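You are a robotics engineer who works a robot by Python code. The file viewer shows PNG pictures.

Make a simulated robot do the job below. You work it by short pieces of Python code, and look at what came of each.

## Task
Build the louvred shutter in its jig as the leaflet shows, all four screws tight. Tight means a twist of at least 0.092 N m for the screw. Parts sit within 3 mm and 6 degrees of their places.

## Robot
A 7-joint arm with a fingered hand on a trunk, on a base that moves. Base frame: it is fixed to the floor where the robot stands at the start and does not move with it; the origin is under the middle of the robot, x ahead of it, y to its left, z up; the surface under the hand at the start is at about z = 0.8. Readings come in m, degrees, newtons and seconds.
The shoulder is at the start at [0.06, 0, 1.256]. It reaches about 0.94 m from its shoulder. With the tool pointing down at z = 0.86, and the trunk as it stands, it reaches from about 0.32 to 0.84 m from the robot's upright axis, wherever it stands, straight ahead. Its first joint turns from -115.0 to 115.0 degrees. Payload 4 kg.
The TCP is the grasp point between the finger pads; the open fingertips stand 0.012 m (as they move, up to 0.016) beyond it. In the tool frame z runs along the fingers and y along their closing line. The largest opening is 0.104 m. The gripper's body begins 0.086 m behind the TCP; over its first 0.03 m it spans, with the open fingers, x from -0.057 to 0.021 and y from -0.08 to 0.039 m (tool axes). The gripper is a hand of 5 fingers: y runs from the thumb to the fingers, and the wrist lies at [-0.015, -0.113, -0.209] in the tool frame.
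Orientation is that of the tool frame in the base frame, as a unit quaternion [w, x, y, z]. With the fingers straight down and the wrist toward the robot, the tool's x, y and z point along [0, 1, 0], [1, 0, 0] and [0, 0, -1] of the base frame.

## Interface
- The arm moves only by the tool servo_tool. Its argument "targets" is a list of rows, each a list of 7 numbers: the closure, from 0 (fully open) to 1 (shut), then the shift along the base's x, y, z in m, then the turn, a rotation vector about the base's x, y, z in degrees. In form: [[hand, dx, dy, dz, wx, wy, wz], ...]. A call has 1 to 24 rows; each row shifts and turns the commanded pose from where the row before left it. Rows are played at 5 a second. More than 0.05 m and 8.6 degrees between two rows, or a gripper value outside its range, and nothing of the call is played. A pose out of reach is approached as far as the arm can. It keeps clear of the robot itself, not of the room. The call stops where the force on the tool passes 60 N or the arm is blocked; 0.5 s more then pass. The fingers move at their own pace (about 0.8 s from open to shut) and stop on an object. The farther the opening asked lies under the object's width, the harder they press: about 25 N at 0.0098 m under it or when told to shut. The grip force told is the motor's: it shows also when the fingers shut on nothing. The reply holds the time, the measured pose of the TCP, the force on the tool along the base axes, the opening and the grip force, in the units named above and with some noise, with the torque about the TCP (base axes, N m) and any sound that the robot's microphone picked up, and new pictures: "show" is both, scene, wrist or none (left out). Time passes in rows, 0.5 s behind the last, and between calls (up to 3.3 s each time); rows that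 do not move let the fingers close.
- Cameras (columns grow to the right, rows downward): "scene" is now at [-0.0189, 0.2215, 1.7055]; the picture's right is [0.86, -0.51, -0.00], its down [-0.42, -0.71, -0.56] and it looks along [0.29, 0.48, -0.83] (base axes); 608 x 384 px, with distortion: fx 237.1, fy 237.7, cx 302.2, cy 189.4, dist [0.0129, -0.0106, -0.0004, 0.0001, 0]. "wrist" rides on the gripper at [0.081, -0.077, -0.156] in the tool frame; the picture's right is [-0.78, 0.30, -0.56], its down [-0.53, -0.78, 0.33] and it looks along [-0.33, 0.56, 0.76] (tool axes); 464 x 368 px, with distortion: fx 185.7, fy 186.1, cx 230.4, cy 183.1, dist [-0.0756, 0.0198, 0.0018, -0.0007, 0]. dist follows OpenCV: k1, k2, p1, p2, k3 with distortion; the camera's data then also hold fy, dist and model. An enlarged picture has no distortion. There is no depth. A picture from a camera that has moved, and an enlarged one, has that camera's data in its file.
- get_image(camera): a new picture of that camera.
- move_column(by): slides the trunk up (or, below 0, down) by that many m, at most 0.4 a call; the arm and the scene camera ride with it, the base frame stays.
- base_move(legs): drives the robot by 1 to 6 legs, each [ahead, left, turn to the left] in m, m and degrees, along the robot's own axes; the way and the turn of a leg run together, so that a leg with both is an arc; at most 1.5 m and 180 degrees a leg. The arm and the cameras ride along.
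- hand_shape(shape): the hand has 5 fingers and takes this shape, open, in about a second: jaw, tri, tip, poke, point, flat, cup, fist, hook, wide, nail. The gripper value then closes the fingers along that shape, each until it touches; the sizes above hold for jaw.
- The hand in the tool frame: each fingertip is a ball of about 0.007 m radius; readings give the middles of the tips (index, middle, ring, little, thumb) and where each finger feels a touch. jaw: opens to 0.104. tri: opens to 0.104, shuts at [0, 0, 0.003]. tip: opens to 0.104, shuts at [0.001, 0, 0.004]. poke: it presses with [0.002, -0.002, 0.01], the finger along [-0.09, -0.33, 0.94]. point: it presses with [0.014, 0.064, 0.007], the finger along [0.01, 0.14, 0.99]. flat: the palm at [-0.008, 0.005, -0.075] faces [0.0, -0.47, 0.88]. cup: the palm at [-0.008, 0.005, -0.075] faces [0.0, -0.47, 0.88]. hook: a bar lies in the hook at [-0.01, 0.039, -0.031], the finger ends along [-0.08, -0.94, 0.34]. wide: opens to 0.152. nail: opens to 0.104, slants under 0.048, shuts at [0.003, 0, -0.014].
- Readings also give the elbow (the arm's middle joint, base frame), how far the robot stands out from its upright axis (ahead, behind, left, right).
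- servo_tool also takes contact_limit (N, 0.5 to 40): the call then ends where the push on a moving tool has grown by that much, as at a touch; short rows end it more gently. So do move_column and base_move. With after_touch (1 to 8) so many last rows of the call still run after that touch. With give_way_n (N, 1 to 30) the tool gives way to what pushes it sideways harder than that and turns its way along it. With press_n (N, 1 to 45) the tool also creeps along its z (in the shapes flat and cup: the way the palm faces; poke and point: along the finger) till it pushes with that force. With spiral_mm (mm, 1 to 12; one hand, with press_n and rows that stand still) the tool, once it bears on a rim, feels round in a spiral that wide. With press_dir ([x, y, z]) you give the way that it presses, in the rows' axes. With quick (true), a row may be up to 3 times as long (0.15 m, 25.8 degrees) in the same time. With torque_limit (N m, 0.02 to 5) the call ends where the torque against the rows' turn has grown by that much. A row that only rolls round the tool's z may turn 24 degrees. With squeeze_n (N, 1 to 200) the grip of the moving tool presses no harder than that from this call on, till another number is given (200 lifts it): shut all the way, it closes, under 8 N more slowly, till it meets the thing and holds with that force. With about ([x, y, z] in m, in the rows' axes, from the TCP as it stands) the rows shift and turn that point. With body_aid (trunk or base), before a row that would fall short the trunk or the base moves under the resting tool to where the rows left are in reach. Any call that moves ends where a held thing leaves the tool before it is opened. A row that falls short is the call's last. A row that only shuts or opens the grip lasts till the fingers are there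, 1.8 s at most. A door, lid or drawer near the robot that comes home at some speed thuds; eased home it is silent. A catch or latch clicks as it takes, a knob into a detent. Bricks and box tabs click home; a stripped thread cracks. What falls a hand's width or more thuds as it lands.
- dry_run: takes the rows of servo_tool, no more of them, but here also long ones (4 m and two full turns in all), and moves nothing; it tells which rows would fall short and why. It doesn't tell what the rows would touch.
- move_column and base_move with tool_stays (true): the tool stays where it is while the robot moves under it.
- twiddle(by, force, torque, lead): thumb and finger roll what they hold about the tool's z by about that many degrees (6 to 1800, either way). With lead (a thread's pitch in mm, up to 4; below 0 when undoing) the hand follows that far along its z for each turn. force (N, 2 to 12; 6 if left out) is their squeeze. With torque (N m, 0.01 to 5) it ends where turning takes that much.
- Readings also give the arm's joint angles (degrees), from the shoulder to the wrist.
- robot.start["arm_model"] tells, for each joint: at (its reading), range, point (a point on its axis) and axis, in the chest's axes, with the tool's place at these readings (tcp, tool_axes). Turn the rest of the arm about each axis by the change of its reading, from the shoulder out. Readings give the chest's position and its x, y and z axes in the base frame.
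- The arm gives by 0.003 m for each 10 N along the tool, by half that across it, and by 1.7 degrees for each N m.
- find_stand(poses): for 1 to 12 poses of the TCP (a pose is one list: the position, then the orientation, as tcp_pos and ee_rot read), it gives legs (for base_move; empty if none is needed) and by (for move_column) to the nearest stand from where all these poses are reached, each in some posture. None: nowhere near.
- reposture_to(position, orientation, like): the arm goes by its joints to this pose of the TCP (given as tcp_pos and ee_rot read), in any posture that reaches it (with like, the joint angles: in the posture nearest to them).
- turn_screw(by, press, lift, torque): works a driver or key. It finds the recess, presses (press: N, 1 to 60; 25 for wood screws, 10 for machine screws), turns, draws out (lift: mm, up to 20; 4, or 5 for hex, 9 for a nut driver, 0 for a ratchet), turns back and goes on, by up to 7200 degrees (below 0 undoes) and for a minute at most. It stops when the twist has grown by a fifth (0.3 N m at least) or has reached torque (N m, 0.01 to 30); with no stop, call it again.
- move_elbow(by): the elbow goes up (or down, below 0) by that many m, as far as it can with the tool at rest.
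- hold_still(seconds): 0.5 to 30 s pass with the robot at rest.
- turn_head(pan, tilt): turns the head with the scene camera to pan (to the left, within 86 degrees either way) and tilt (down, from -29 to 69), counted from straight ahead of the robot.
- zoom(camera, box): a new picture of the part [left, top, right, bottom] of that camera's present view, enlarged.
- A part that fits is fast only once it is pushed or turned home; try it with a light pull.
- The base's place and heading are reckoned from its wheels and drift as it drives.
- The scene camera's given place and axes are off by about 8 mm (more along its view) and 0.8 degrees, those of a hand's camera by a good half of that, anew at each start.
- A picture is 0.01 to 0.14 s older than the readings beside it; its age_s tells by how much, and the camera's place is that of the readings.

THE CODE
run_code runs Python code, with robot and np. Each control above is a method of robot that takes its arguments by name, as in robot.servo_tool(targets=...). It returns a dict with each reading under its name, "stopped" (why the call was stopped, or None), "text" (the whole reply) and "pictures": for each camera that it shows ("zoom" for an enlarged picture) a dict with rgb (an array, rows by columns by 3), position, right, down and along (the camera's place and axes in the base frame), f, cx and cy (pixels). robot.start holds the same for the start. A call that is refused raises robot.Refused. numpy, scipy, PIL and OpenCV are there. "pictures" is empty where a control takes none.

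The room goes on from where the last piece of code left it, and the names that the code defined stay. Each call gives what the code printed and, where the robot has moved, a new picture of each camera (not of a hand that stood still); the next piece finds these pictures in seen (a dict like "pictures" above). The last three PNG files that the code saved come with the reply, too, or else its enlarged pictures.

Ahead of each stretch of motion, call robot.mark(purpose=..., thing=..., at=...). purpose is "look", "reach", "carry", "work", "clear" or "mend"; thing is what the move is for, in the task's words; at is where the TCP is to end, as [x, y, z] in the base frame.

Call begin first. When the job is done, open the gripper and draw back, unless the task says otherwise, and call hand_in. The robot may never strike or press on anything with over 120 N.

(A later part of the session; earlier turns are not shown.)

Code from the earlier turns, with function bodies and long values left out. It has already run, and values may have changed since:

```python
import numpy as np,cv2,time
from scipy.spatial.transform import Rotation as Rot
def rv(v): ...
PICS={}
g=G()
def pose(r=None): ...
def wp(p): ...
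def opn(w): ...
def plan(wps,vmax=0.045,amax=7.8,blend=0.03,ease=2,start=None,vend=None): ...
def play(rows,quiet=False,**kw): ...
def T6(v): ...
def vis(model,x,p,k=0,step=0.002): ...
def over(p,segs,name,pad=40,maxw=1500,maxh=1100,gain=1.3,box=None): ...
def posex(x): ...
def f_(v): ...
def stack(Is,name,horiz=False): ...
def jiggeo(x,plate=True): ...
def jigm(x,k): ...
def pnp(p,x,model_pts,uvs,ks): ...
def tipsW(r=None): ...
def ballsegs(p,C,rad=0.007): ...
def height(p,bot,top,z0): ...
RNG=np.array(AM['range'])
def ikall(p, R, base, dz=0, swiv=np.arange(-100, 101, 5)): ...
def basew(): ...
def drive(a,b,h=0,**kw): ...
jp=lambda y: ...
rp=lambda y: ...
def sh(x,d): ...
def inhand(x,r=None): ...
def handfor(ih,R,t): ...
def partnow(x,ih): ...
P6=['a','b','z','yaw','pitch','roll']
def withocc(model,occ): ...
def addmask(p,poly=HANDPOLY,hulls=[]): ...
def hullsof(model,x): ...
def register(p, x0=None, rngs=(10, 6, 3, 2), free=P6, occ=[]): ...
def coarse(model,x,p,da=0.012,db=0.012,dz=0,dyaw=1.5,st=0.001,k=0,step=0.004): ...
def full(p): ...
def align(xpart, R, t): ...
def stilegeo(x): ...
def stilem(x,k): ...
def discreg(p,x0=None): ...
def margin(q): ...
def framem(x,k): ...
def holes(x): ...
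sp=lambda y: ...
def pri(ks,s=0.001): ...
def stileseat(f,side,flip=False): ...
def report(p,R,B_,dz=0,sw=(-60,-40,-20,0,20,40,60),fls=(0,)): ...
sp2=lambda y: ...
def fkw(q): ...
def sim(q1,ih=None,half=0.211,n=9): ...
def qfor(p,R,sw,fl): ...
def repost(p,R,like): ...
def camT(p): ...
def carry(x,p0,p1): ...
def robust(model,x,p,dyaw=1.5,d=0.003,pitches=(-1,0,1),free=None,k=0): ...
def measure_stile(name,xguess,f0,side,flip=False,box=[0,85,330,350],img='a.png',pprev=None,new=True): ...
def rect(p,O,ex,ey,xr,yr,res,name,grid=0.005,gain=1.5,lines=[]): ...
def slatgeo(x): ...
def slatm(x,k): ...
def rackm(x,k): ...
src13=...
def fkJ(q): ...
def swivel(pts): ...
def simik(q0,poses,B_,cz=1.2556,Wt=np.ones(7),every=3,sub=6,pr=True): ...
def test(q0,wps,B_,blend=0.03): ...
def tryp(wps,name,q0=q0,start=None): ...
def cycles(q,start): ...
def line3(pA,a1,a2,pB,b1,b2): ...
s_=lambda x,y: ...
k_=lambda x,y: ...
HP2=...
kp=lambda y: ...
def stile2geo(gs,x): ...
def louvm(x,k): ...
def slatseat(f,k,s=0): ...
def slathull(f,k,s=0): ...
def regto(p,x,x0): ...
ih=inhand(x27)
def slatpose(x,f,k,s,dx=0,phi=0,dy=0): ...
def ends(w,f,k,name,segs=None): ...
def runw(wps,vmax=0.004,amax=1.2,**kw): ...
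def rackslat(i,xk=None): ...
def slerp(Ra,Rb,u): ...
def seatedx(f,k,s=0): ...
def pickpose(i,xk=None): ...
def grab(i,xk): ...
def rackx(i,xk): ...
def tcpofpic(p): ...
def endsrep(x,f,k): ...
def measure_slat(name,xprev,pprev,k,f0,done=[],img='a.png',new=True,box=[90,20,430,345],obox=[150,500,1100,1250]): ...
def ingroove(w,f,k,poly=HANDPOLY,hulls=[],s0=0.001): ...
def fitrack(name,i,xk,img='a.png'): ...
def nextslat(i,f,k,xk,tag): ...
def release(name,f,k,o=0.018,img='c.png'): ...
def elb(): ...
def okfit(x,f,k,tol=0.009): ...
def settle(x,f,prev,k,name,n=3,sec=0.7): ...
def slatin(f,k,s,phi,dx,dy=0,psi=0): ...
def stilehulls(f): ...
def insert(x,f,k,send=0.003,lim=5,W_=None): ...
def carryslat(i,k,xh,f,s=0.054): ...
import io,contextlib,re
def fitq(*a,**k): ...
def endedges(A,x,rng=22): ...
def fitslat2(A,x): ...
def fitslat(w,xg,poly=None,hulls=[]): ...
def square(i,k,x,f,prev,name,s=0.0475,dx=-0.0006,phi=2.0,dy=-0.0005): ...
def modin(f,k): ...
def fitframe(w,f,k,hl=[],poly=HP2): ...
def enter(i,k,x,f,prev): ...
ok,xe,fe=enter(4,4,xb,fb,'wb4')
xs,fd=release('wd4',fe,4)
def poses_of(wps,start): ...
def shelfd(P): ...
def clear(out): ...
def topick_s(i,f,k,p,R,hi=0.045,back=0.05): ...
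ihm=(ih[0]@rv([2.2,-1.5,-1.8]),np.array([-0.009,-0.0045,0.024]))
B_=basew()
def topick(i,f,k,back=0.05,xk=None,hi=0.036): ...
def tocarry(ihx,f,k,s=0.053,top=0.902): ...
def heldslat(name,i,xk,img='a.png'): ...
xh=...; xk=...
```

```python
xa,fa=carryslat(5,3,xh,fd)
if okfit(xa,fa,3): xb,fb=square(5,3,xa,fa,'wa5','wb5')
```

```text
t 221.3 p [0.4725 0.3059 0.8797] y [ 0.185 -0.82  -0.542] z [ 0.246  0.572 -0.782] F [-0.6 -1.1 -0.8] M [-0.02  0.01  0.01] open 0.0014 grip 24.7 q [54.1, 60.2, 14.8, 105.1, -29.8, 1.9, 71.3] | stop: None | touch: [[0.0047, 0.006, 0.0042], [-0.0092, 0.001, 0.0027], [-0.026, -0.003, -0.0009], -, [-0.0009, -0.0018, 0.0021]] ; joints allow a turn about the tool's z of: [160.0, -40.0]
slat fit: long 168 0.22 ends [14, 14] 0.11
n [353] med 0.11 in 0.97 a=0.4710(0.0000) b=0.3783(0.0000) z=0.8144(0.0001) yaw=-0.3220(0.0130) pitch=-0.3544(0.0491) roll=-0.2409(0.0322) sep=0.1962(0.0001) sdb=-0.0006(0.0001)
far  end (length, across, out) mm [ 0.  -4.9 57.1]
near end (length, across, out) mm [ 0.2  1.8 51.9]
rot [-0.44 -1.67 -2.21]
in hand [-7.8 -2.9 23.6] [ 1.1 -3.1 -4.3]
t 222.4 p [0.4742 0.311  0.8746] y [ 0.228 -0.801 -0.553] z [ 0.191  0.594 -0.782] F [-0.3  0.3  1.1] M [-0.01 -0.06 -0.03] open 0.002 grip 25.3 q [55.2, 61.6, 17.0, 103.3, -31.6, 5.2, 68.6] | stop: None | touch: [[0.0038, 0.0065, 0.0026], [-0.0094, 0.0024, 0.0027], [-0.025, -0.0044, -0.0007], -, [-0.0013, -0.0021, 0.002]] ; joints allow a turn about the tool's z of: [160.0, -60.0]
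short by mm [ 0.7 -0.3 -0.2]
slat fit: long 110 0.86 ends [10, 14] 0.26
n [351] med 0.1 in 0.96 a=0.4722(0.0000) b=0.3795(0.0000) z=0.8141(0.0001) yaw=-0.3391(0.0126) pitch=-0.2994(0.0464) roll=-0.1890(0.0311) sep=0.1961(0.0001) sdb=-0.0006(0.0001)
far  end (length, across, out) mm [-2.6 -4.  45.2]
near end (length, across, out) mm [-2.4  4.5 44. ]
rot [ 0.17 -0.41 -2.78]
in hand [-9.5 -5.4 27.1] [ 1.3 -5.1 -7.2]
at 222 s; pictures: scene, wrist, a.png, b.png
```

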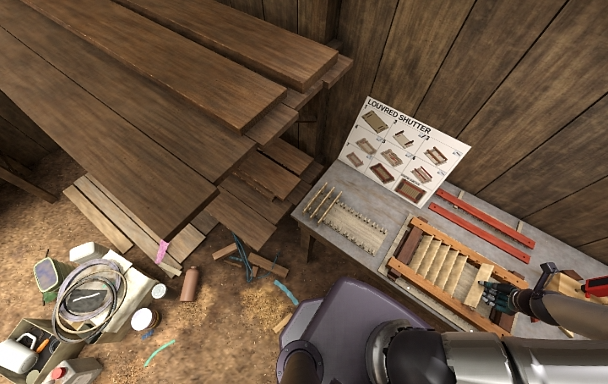

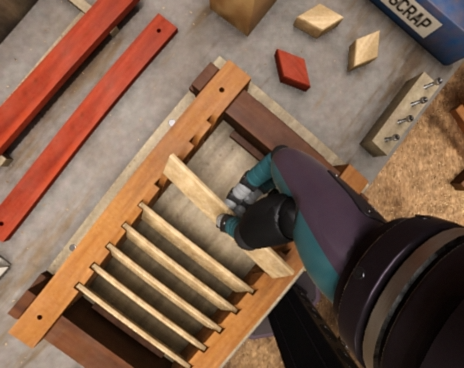

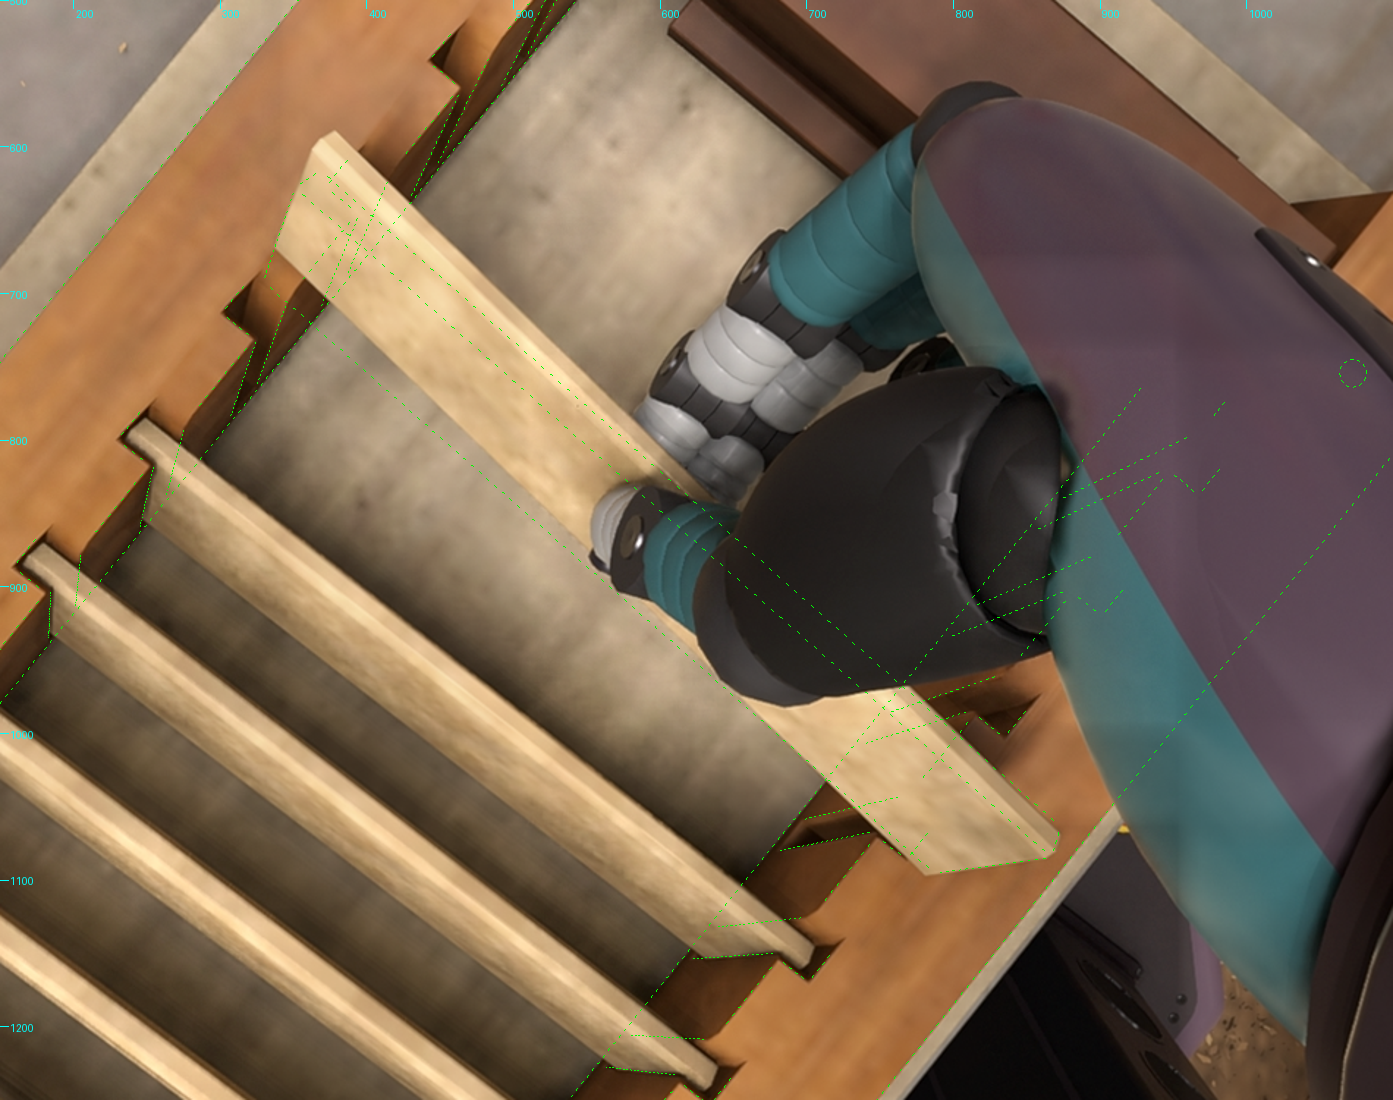

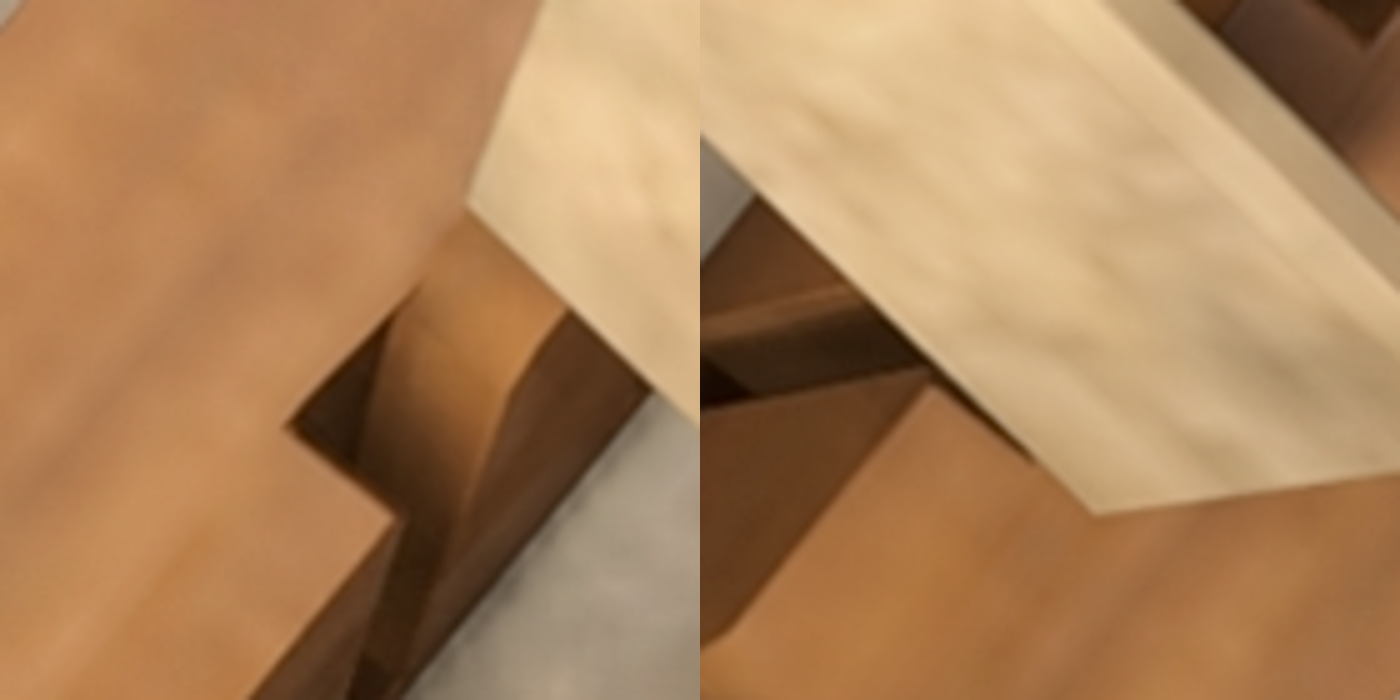

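```python
def fitslat(w,xg,poly=None,hulls=[]):
    A=addmask(dict(w),HP2 if poly is None else poly,hulls=hulls)
    R,t=posex(xg);c=t+R@[0.005,0,0.022];best=None
    for psi in (0,-4,4,-8,8):
        R2=R@rv([0,0,psi]);t2=c-R2@[0.005,0,0.022];y,pi,ro=Rot.from_matrix(R2).as_euler('ZYX',degrees=True)
        s=io.StringIO()
        with contextlib.redirect_stdout(s):
            x1=robust(slatm,dict(xg,a=t2[0],b=t2[1],z=t2[2],yaw=y,pitch=pi,roll=ro),A,dyaw=2.5,d=0.003,pitches=(-3,-1.5,0,1.5,3))
            x1=fitslat2(A,x1)
        ln=s.getvalue().strip().split('\n')[-1];m=re.search(r'long (\d+) ([\d.]+) ends \[(.*)\] ([\d.]+)',ln)
        good=int(m.group(1))>140 and float(m.group(2))<0.42 and float(m.group(4))<0.6
        if best is None or float(m.group(2))<best[0]: best=(float(m.group(2)),x1,ln)
        if good: best=(0,x1,ln);break
    print(best[2],'' if good else 'POOR FIT');g.goodfit=good;return best[1]
w=wp(PICS['wb5']);xb=fitslat(w,carry(xa,wp(PICS['wa5']),w));endsrep(xb,fb,3)
over(w,vis(slatm,xb,w,step=0.001),'a.png',box=[250,560,950,1120],gain=1.0)
print(g.last['fingertips'],g.last['touch'])
```

```text
slat fit: long 187 0.33 ends [14, 14] 0.23 
far  end (length, across, out) mm [-0.2 -8.8 49.7]
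near end (length, across, out) mm [ 0.5  6.8 45.6]
rot [ 0.66 -1.39 -5.12]
[[0.002, 0.0094, 0.0033], [-0.0113, 0.0058, 0.0036], [-0.0265, 0.0016, -0.0007], [-0.043, 0.0056, -0.0125], [0.0003, -0.0061, 0.0017]] [[0.0038, 0.0065, 0.0026], [-0.0094, 0.0024, 0.0027], [-0.025, -0.0044, -0.0007], None, [-0.0013, -0.0021, 0.002]]
at 222 s; pictures: a.png
```

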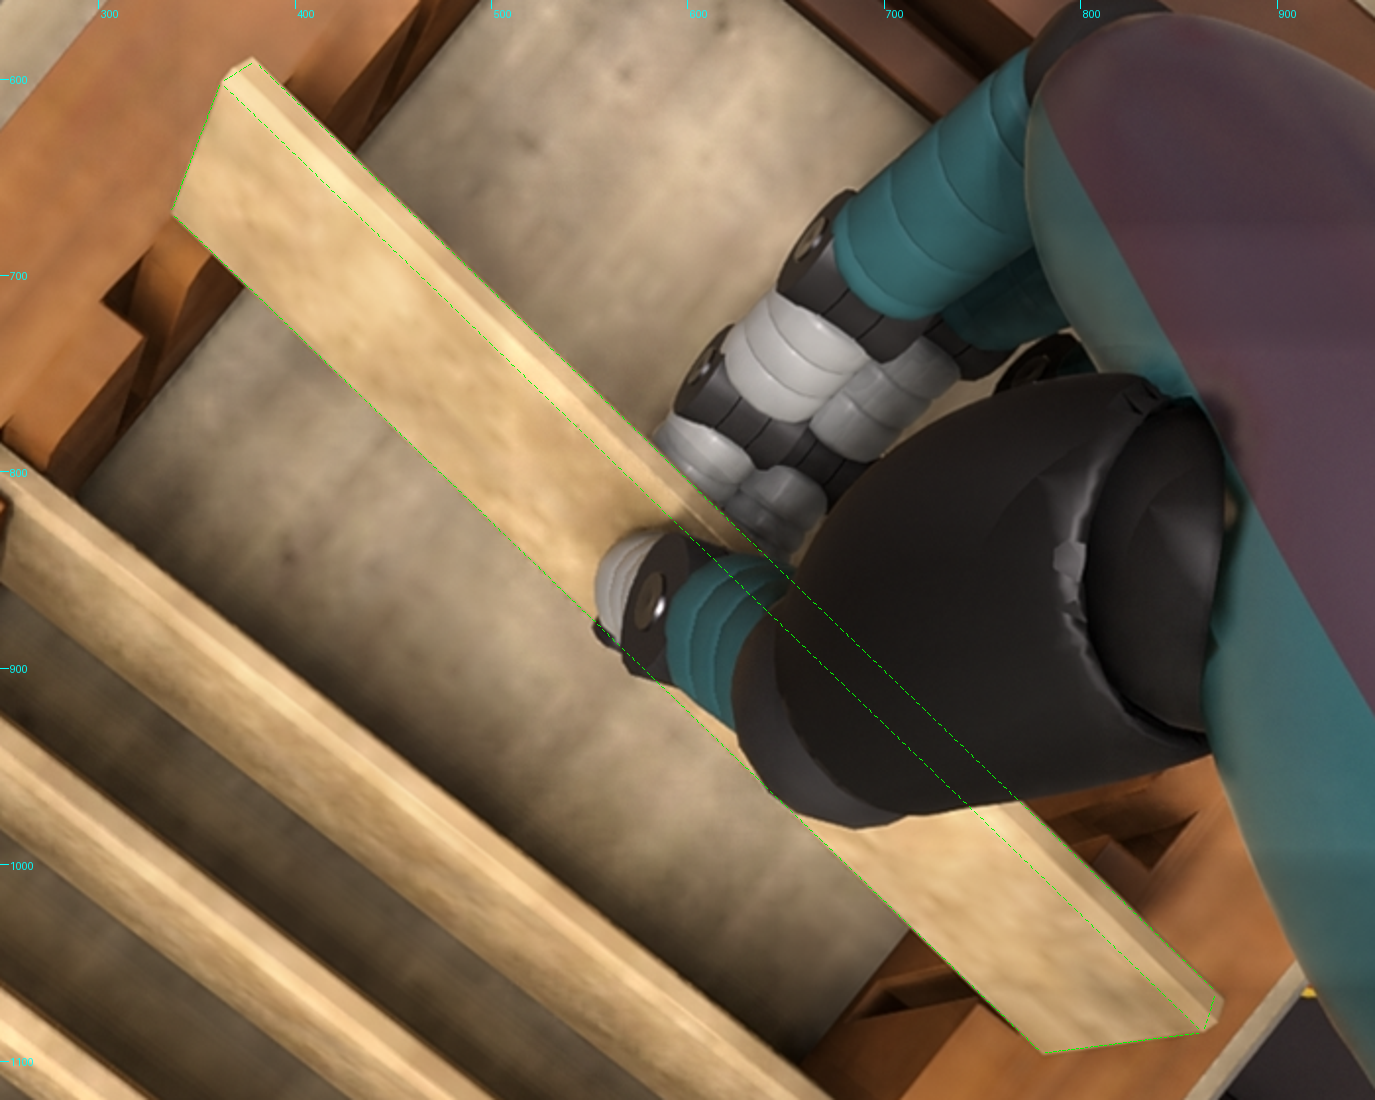

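```python
xb,fb=square(5,3,xb,fb,'wb5','wb5b',s=0.0485,phi=1.5,dy=0)
```

```text
t 223.8 p [0.4741 0.3119 0.8748] y [ 0.319 -0.778 -0.541] z [ 0.139  0.604 -0.785] F [-0.4  0.5  0.3] M [0.03 0.05 0.  ] open 0.0014 grip 25.0 q [58.0, 62.5, 20.0, 102.5, -34.7, 6.5, 63.8] | stop: None | touch: [[0.0089, 0.005, 0.0045], [-0.0091, 0.0015, 0.0029], [-0.0265, -0.0019, -0.0014], -, [0.0004, -0.0031, 0.0032]] ; joints allow a turn about the tool's z of: [160.0, -60.0]
short by mm [-0.6  0.1 -1.3]
Traceback (most recent call last):
  File "code105", line 4, in measure_slat
    x=fitslat(w,xg)
  File "code133", line 9, in fitslat
    x1=fitslat2(A,x1)
  File "code126", line 21, in fitslat2
    E,n,ok=findedges(A,X@R.T+t,D@R.T,rng);ob=[(X[ok],E[ok],n[ok],1.0)]+[(*e,2.0) for e in endedges(A,x,er) if len(e[0])]
                                                                                          ~~~~~~~~^^^^^^^^
  File "code126", line 10, in endedges
    ok=(gr.max(1)>8)&~A['mask'][Ei[:,1],Ei[:,0]]
                      ~~~~~~~~~^^^^^^^^^^^^^^^^^
IndexError: index 2126 is out of bounds for axis 0 with size 1406
at 224 s; pictures: scene, wrist, 1367_zoom.png, 1368_zoom.png, 1369_zoom.png
```

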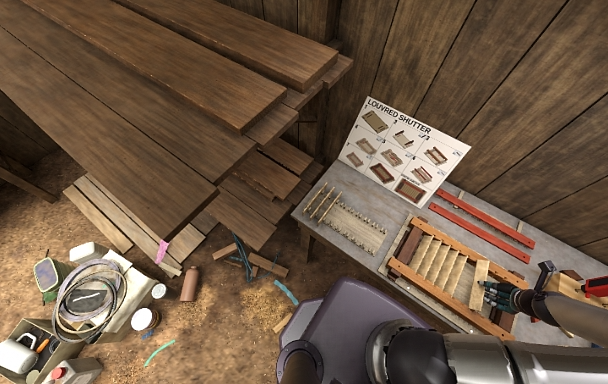

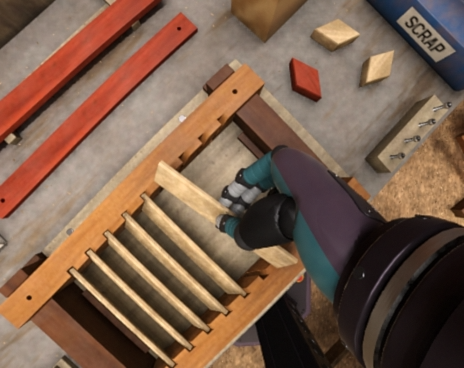

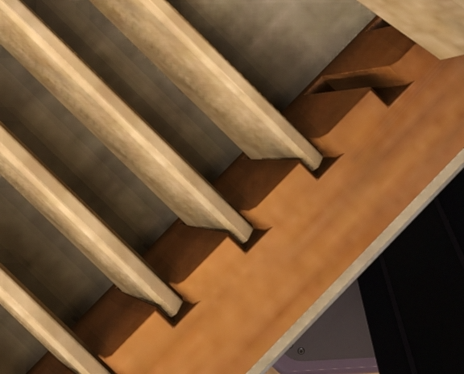

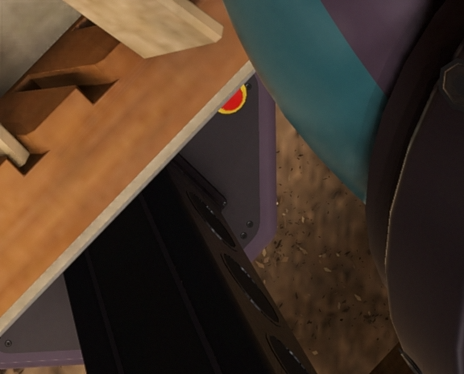

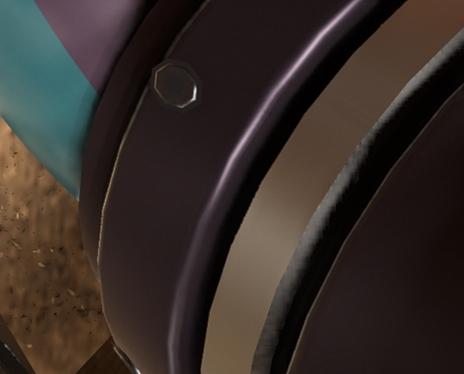

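```python
def fitslat(w,xg,poly=None,hulls=[]):
    A=addmask(dict(w),HP2 if poly is None else poly,hulls=hulls)
    R,t=posex(xg);c=t+R@[0.005,0,0.022];best=None;good=False
    for psi in (0,-4,4,-8,8):
        R2=R@rv([0,0,psi]);t2=c-R2@[0.005,0,0.022];y,pi,ro=Rot.from_matrix(R2).as_euler('ZYX',degrees=True)
        s=io.StringIO()
        try:
            with contextlib.redirect_stdout(s):
                x1=robust(slatm,dict(xg,a=t2[0],b=t2[1],z=t2[2],yaw=y,pitch=pi,roll=ro),A,dyaw=2.5,d=0.003,pitches=(-3,-1.5,0,1.5,3))
                x1=fitslat2(A,x1)
            ln=s.getvalue().strip().split('\n')[-1];m=re.search(r'long (\d+) ([\d.]+) ends \[(.*)\] ([\d.]+)',ln)
            good=int(m.group(1))>140 and float(m.group(2))<0.42 and float(m.group(4))<0.6 and ',' in m.group(3)
        except Exception: continue
        if best is None or float(m.group(2))<best[0]: best=(float(m.group(2)),x1,ln)
        if good: best=(0,x1,ln);break
    print(best[2],'' if good else 'POOR FIT');g.goodfit=good;return best[1]
xb1,fb1=measure_slat('wb5b',xb,'wb5',3,fb,done=[4,5,6,7,8],new=False,img=None)
r=play([[1,0,0,0,0,0,0]]*3,squeeze_n=12)
xb2,fb2=measure_slat('wb5c',xb1,'wb5b',3,fb1,done=[4,5,6,7,8])
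```

```text
slat fit: long 166 0.19 ends [14, 14] 0.03 
n [345] med 0.1 in 0.96 a=0.4714(0.0000) b=0.3785(0.0001) z=0.8135(0.0001) yaw=-0.3365(0.0139) pitch=-0.2782(0.0531) roll=-0.0609(0.0372) sep=0.1962(0.0001) sdb=-0.0006(0.0001)
far  end (length, across, out) mm [-1.4 12.8 41.9]
near end (length, across, out) mm [  0.8 -13.   53.3]
rot [-0.53  3.69  8.46]
in hand [-6.7 -2.5 24.4] [ 1.  -4.3 -1.1]
t 225.0 p [0.4742 0.3118 0.8748] y [ 0.319 -0.777 -0.542] z [ 0.137  0.604 -0.785] F [-0.6 -0.3 -0.7] M [-0.01  0.04  0.02] open 0.0033 grip 12.2 q [58.0, 62.5, 19.9, 102.5, -34.7, 6.5, 63.8] | stop: None | mean force: [-0.23, 0.16, -0.03] ; touch: [[0.0064, 0.0047, 0.0025], [-0.0099, 0.0011, 0.003], [-0.026, -0.0006, -0.001], -, [-0.002, -0.0024, 0.0032]] ; joints allow a turn about the tool's z of: [160.0, -60.0]
slat fit: long 167 0.19 ends [14, 14] 0.26 
n [344] med 0.09 in 0.96 a=0.4714(0.0000) b=0.3784(0.0001) z=0.8134(0.0001) yaw=-0.3391(0.0138) pitch=-0.2922(0.0534) roll=-0.0588(0.0361) sep=0.1962(0.0001) sdb=-0.0007(0.0001)
far  end (length, across, out) mm [-3.4 12.1 39.9]
near end (length, across, out) mm [ -0.6 -15.3  55.4]
rot [-3.92  4.76  9.16]
in hand [-8.8 -1.6 24.2] [-2.4 -3.1 -0.6]
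at 225 s; pictures: scene, wrist, a.png
```

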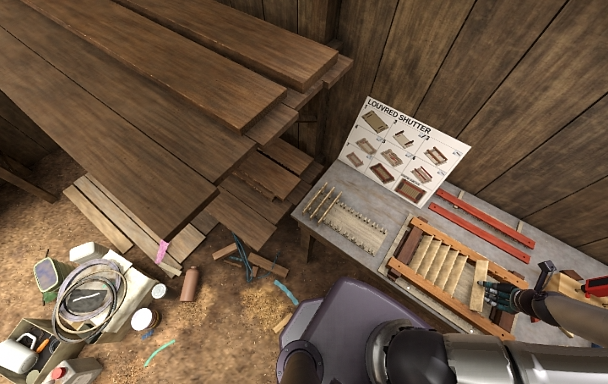

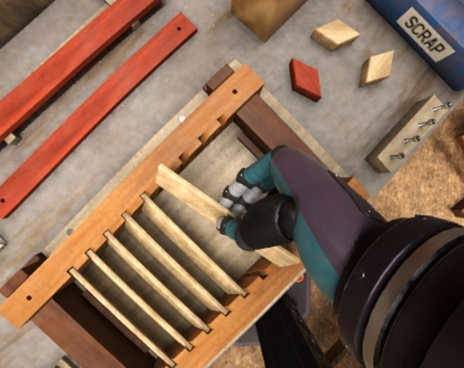

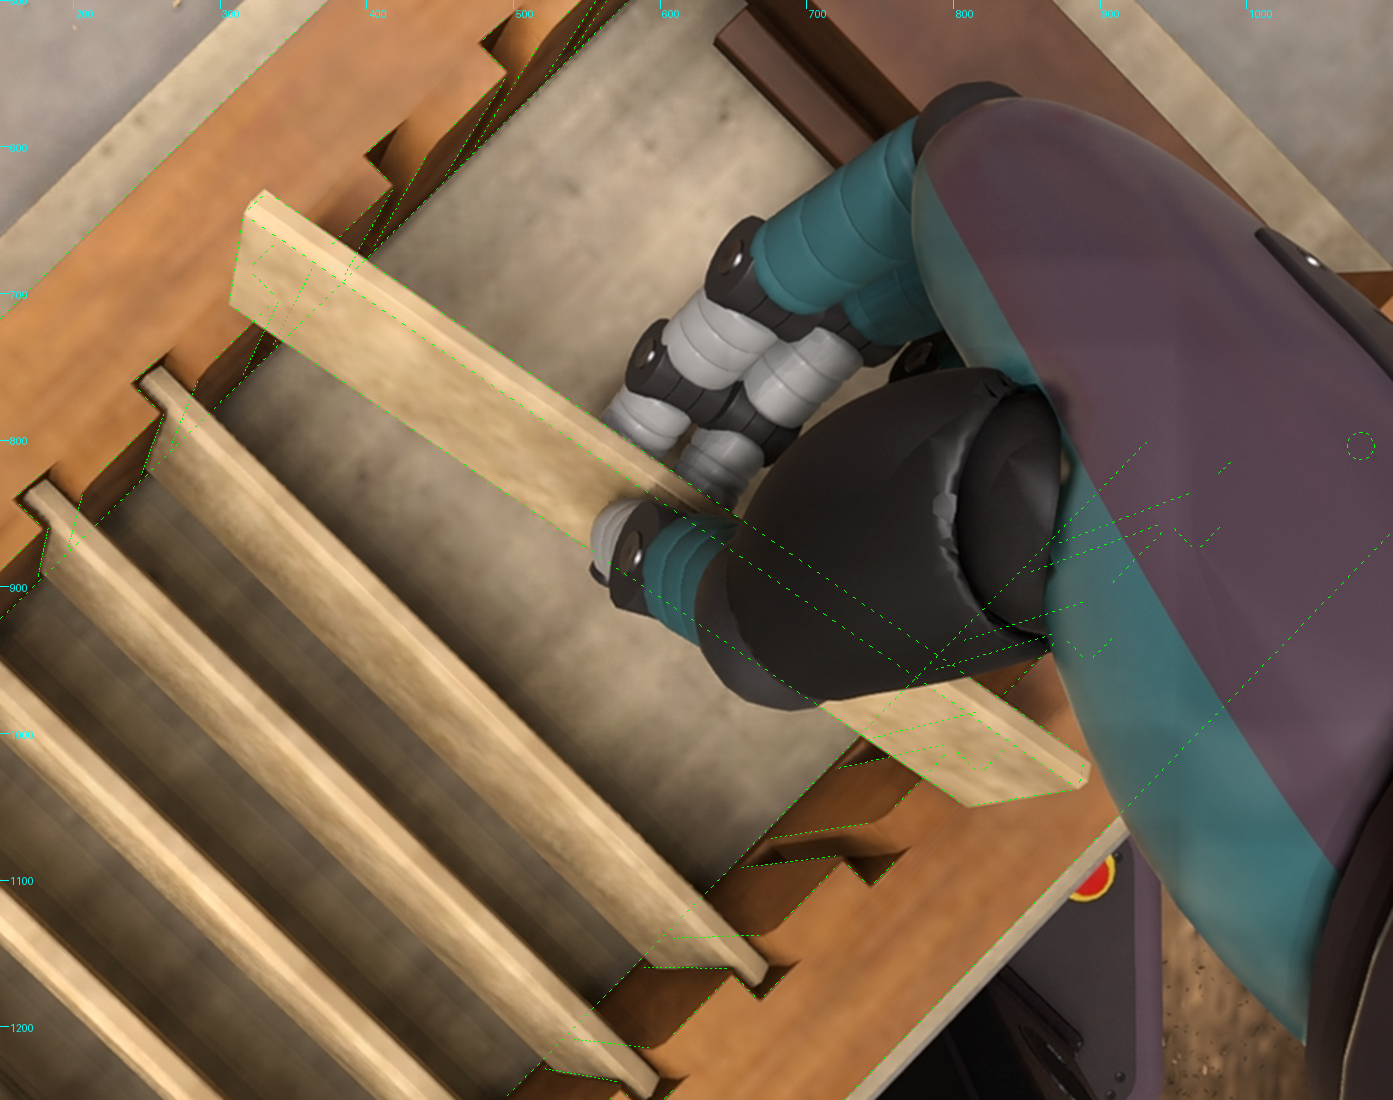

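```python
xb,fb=square(5,3,xb2,fb2,'wb5c','wb5d',s=0.0485,phi=1.8,dy=0)
```

```text
t 226.8 p [0.4759 0.3113 0.8763] y [ 0.165 -0.776 -0.609] z [ 0.183  0.63  -0.754] F [-0.1 -0.3 -0.2] M [ 0.   -0.01 -0.02] open 0.0023 grip 12.0 q [58.2, 63.0, 20.9, 100.8, -33.0, 11.8, 71.5] | stop: None | touch: [[0.007, 0.0047, 0.0045], [-0.0102, 0.0023, 0.0037], [-0.0276, -0.0014, -0.0011], -, [-0.0016, -0.0028, 0.003]] ; joints allow a turn about the tool's z of: [150.0, -70.0]
short by mm [1.4 0.9 1.1]
slat fit: long 167 0.24 ends [14, 14] 0.26 
n [376] med 0.11 in 0.96 a=0.4718(0.0000) b=0.3795(0.0000) z=0.8149(0.0001) yaw=-0.4717(0.0115) pitch=-0.2727(0.0387) roll=-0.1067(0.0256) sep=0.1961(0.0001) sdb=-0.0006(0.0001)
far  end (length, across, out) mm [-0.4  1.2 45.6]
near end (length, across, out) mm [-0.3 -0.7 49.9]
rot [0.03 1.41 0.62]
in hand [-9.5 -2.4 24.6] [-2.3 -3.6 -0.3]
at 227 s; pictures: scene, wrist, a.png, b.png
```

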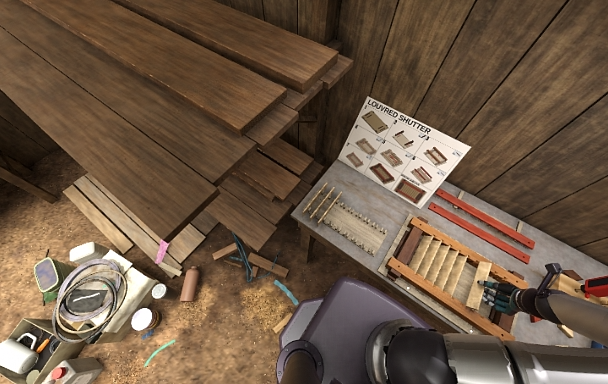

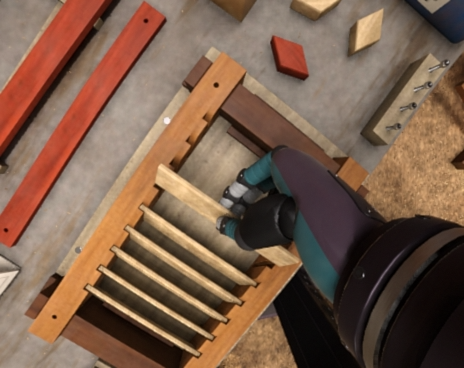

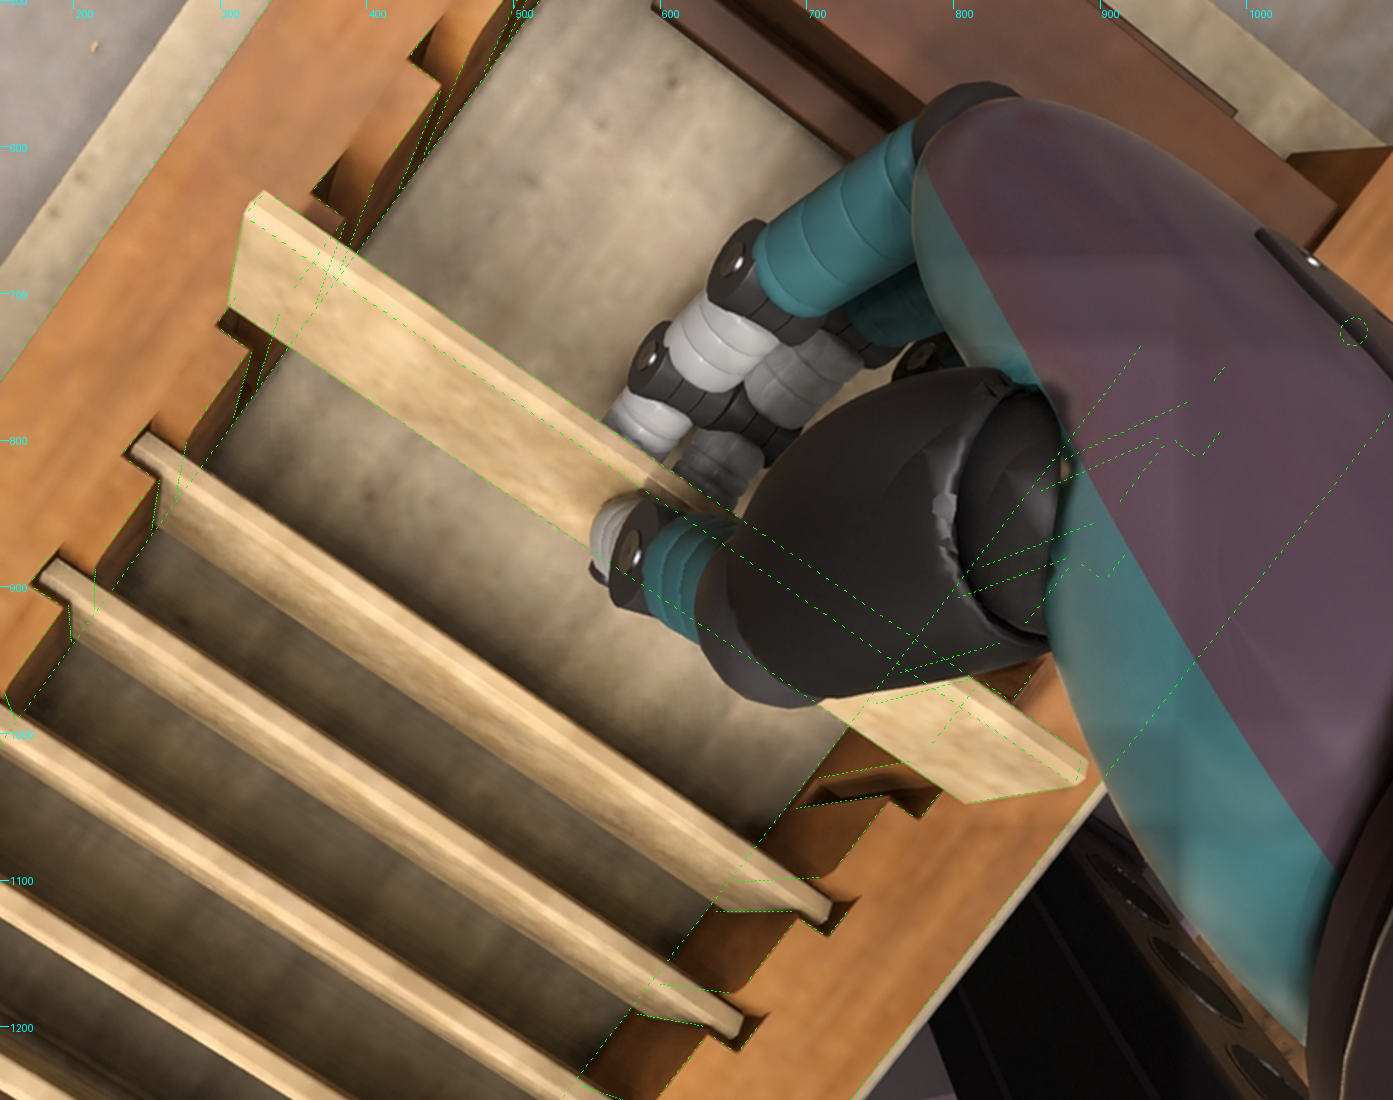

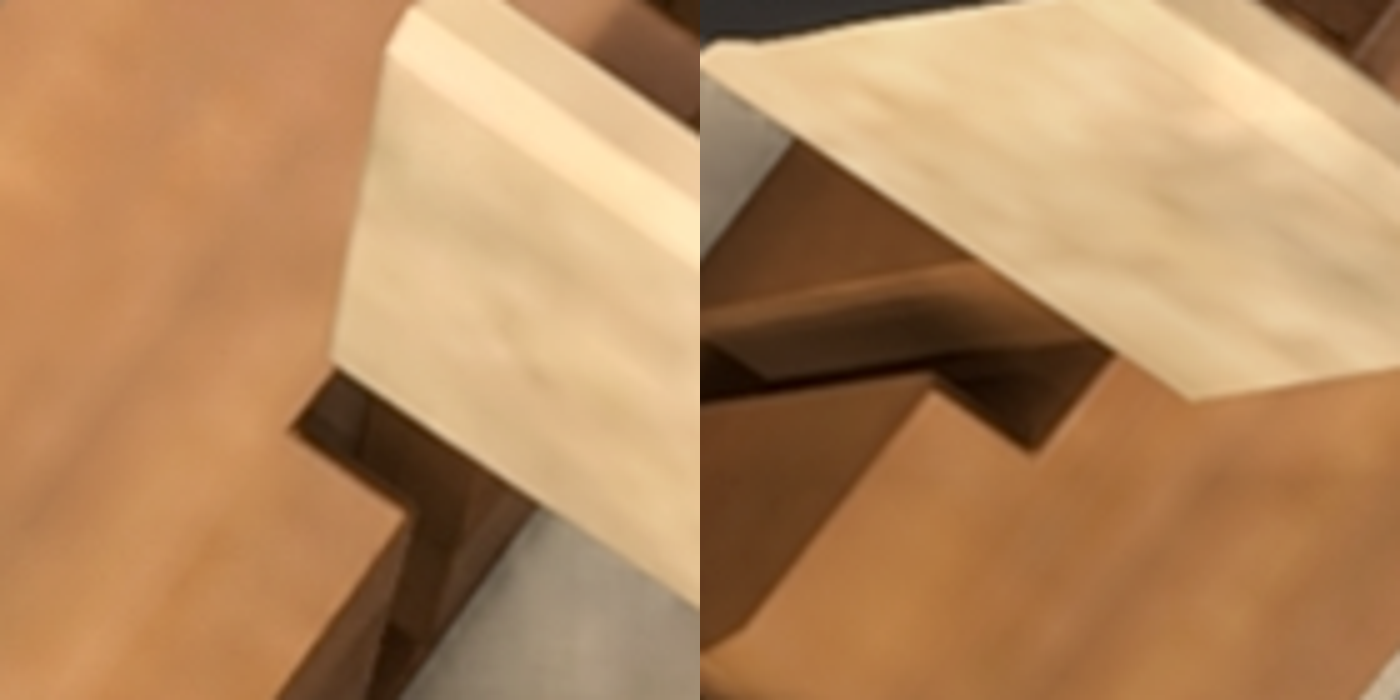

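```python
ok,xe,fe=enter(5,3,xb,fb,'wb5d')
if ok:
    r=insert(xe,fe,3,W_=[(0.028,0.0004,0,0),(0.004,0.0004,0,0)],lim=6)
```

```text
t 228.4 p [0.474  0.3203 0.8642] y [ 0.147 -0.78  -0.608] z [ 0.204  0.625 -0.753] F [ 0.5 -0.4 -0.5] M [-0.   -0.03  0.  ] open 0.0023 grip 12.4 q [55.6, 63.8, 18.3, 101.8, -32.2, 8.1, 73.7] | stop: None | touch: [[0.0072, 0.0038, 0.0035], [-0.0098, 0.0025, 0.0041], [-0.0272, -0.0006, -0.0015], -, [-0.001, -0.0036, 0.003]] ; joints allow a turn about the tool's z of: [150.0, -60.0]
short by mm (slat axes) [-2.4 -0.5 -0.4] F [ 0.5 -0.7 -0.1]
slat fit: long 165 0.19 ends [14, 14] 0.26 
n [367] med 0.12 in 0.96 a=0.4715(0.0000) b=0.3793(0.0000) z=0.8138(0.0000) yaw=-0.4441(0.0098) pitch=-0.2977(0.0402) roll=-0.1260(0.0223)
far  end (length, across, out) mm [-0.8 -0.2 33.1]
near end (length, across, out) mm [-0.8  0.  33.5]
rot [-0.03  0.13 -0.06]
entered True
t 230.2 p [0.4765 0.3389 0.8419] y [ 0.147 -0.78  -0.608] z [ 0.204  0.625 -0.753] F [-1.6  0.2 -0.8] M [-0.02 -0.01  0.02] open 0.0023 grip 12.0 q [50.9, 66.3, 14.9, 101.8, -31.1, 4.0, 75.4] | stop: None | touch: [[0.0068, 0.0045, 0.0042], [-0.0098, 0.0012, 0.0031], [-0.0271, -0.0008, -0.0005], -, [-0.0012, -0.0028, 0.0031]] ; joints allow a turn about the tool's z of: [150.0, -360.0]
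short by mm (slat axes) [ 1.  -0.1  0.2] F [-1.6 -0.4 -0.7]
at 230 s; pictures: scene, wrist, a.png
```

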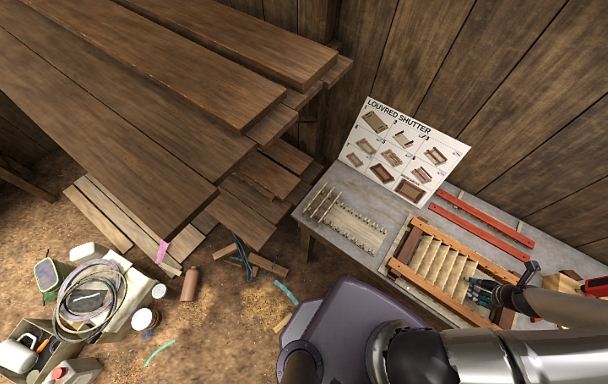

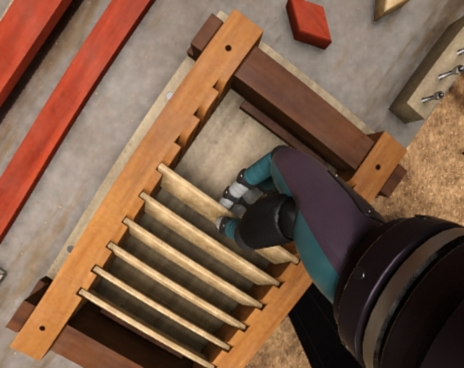

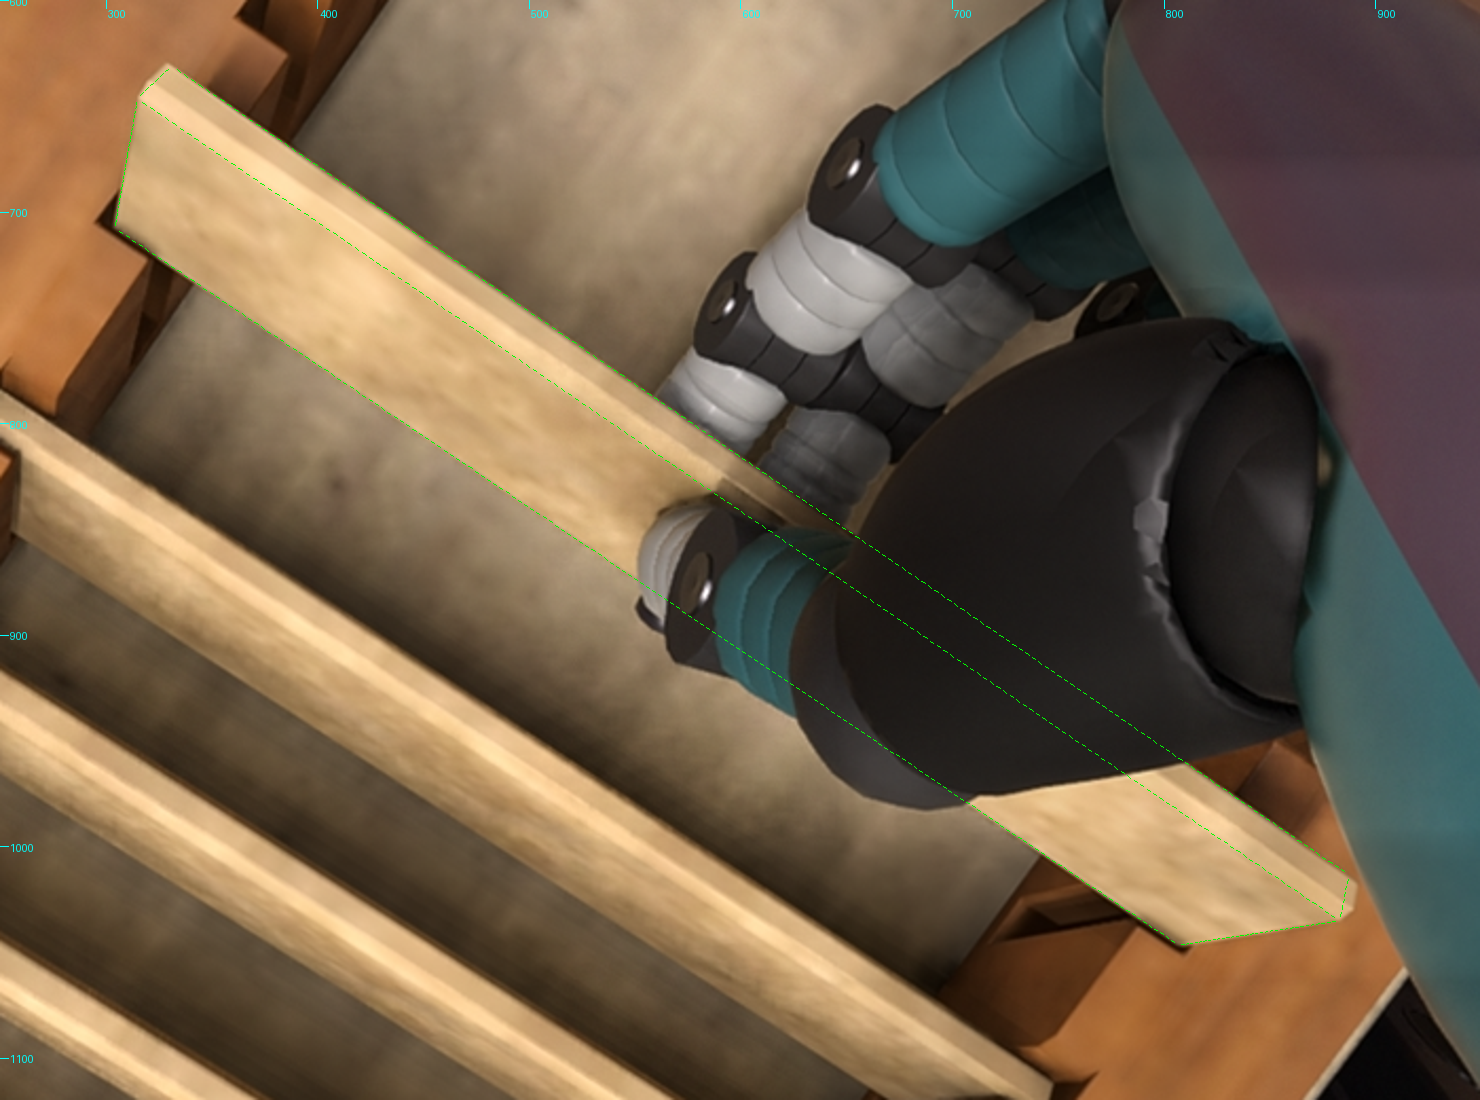

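```python
xs,fd=release('wd5',fe,3)
if abs(xs['s'])<0.0015 and abs(xs['phi'])<1.0:
    xk,xh=nextslat(6,fd,3,xk,'');print('elbow',elb(),inhand(xh)[1],np.degrees(Rot.from_matrix(ih[0].T@inhand(xh)[0]).as_rotvec()).round(1))
```

```text
t 231.4 p [0.4762 0.3394 0.8418] y [ 0.147 -0.78  -0.608] z [ 0.204  0.625 -0.753] F [ 0.1 -0.3 -1.1] M [0.04 0.01 0.02] open 0.0191 grip 0.1 q [50.8, 66.3, 14.9, 101.8, -31.0, 3.9, 75.5] | stop: None | mean force: [-0.39, -0.64, 0.12] ; joints allow a turn about the tool's z of: [150.0, -360.0]
n [350] med 0.14 in 0.93 a=0.4716(0.0000) b=0.3794(0.0000) z=0.8151(0.0000) yaw=-0.4309(0.0089) pitch=-0.2886(0.0274) roll=-0.1793(0.0176)
groove 3 far/near out mm 0.4 0.5
t 236.1 p [0.4392 0.8778 0.8571] y [ 0.156 -0.985  0.08 ] z [ 0.229 -0.043 -0.973] F [-0.1  0.3  0.3] M [-0.02 -0.    0.03] open 0.0226 grip 0.0 q [-86.5, 87.6, -47.1, 72.0, 20.2, 61.5, 137.1] | stop: None | joints allow a turn about the tool's z of: [70.0, -150.0]
n [365] med 0.48 in 0.87 a=0.4326(0.0001) b=0.6540(0.0000) z=0.8093(0.0001) yaw=-0.3199(0.0164)
to pick mm [ -1.4  -0.8 -21.2]
t 237.4 p [0.4388 0.8764 0.8358] y [ 0.157 -0.985  0.074] z [ 0.224 -0.038 -0.974] F [-0.9  0.3 -0.1] M [-0.   -0.01 -0.02] open 0.0226 grip 0.0 q [-85.7, 89.9, -46.1, 70.4, 20.8, 60.5, 137.9] | stop: None | joints allow a turn about the tool's z of: [70.0, -130.0]
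t 239.0 p [0.4391 0.8766 0.8359] y [ 0.157 -0.985  0.074] z [ 0.224 -0.038 -0.974] F [0.  0.8 0.7] M [0.03 0.01 0.02] open 0.0022 grip 11.9 q [-85.6, 89.9, -46.1, 70.4, 20.8, 60.4, 137.8] | stop: None | mean force: [0.12, 0.27, 0.08] ; touch: [[0.0056, 0.004, 0.0032], [-0.0094, 0.0011, 0.0027], [-0.0261, -0.0027, -0.0002], -, [-0.0014, -0.0034, 0.0029]] ; joints allow a turn about the tool's z of: [70.0, -130.0]
touch [[0.0056, 0.004, 0.0032], [-0.0094, 0.0011, 0.0027], [-0.0261, -0.0027, -0.0002], None, [-0.0014, -0.0034, 0.0029]]
elbow [0.113 0.891 1.259] [-0.0092 -0.0064  0.0234] [ 5.  -2.2 -0.7]
at 239 s; pictures: scene, wrist, c.png, a.png, b.png
```

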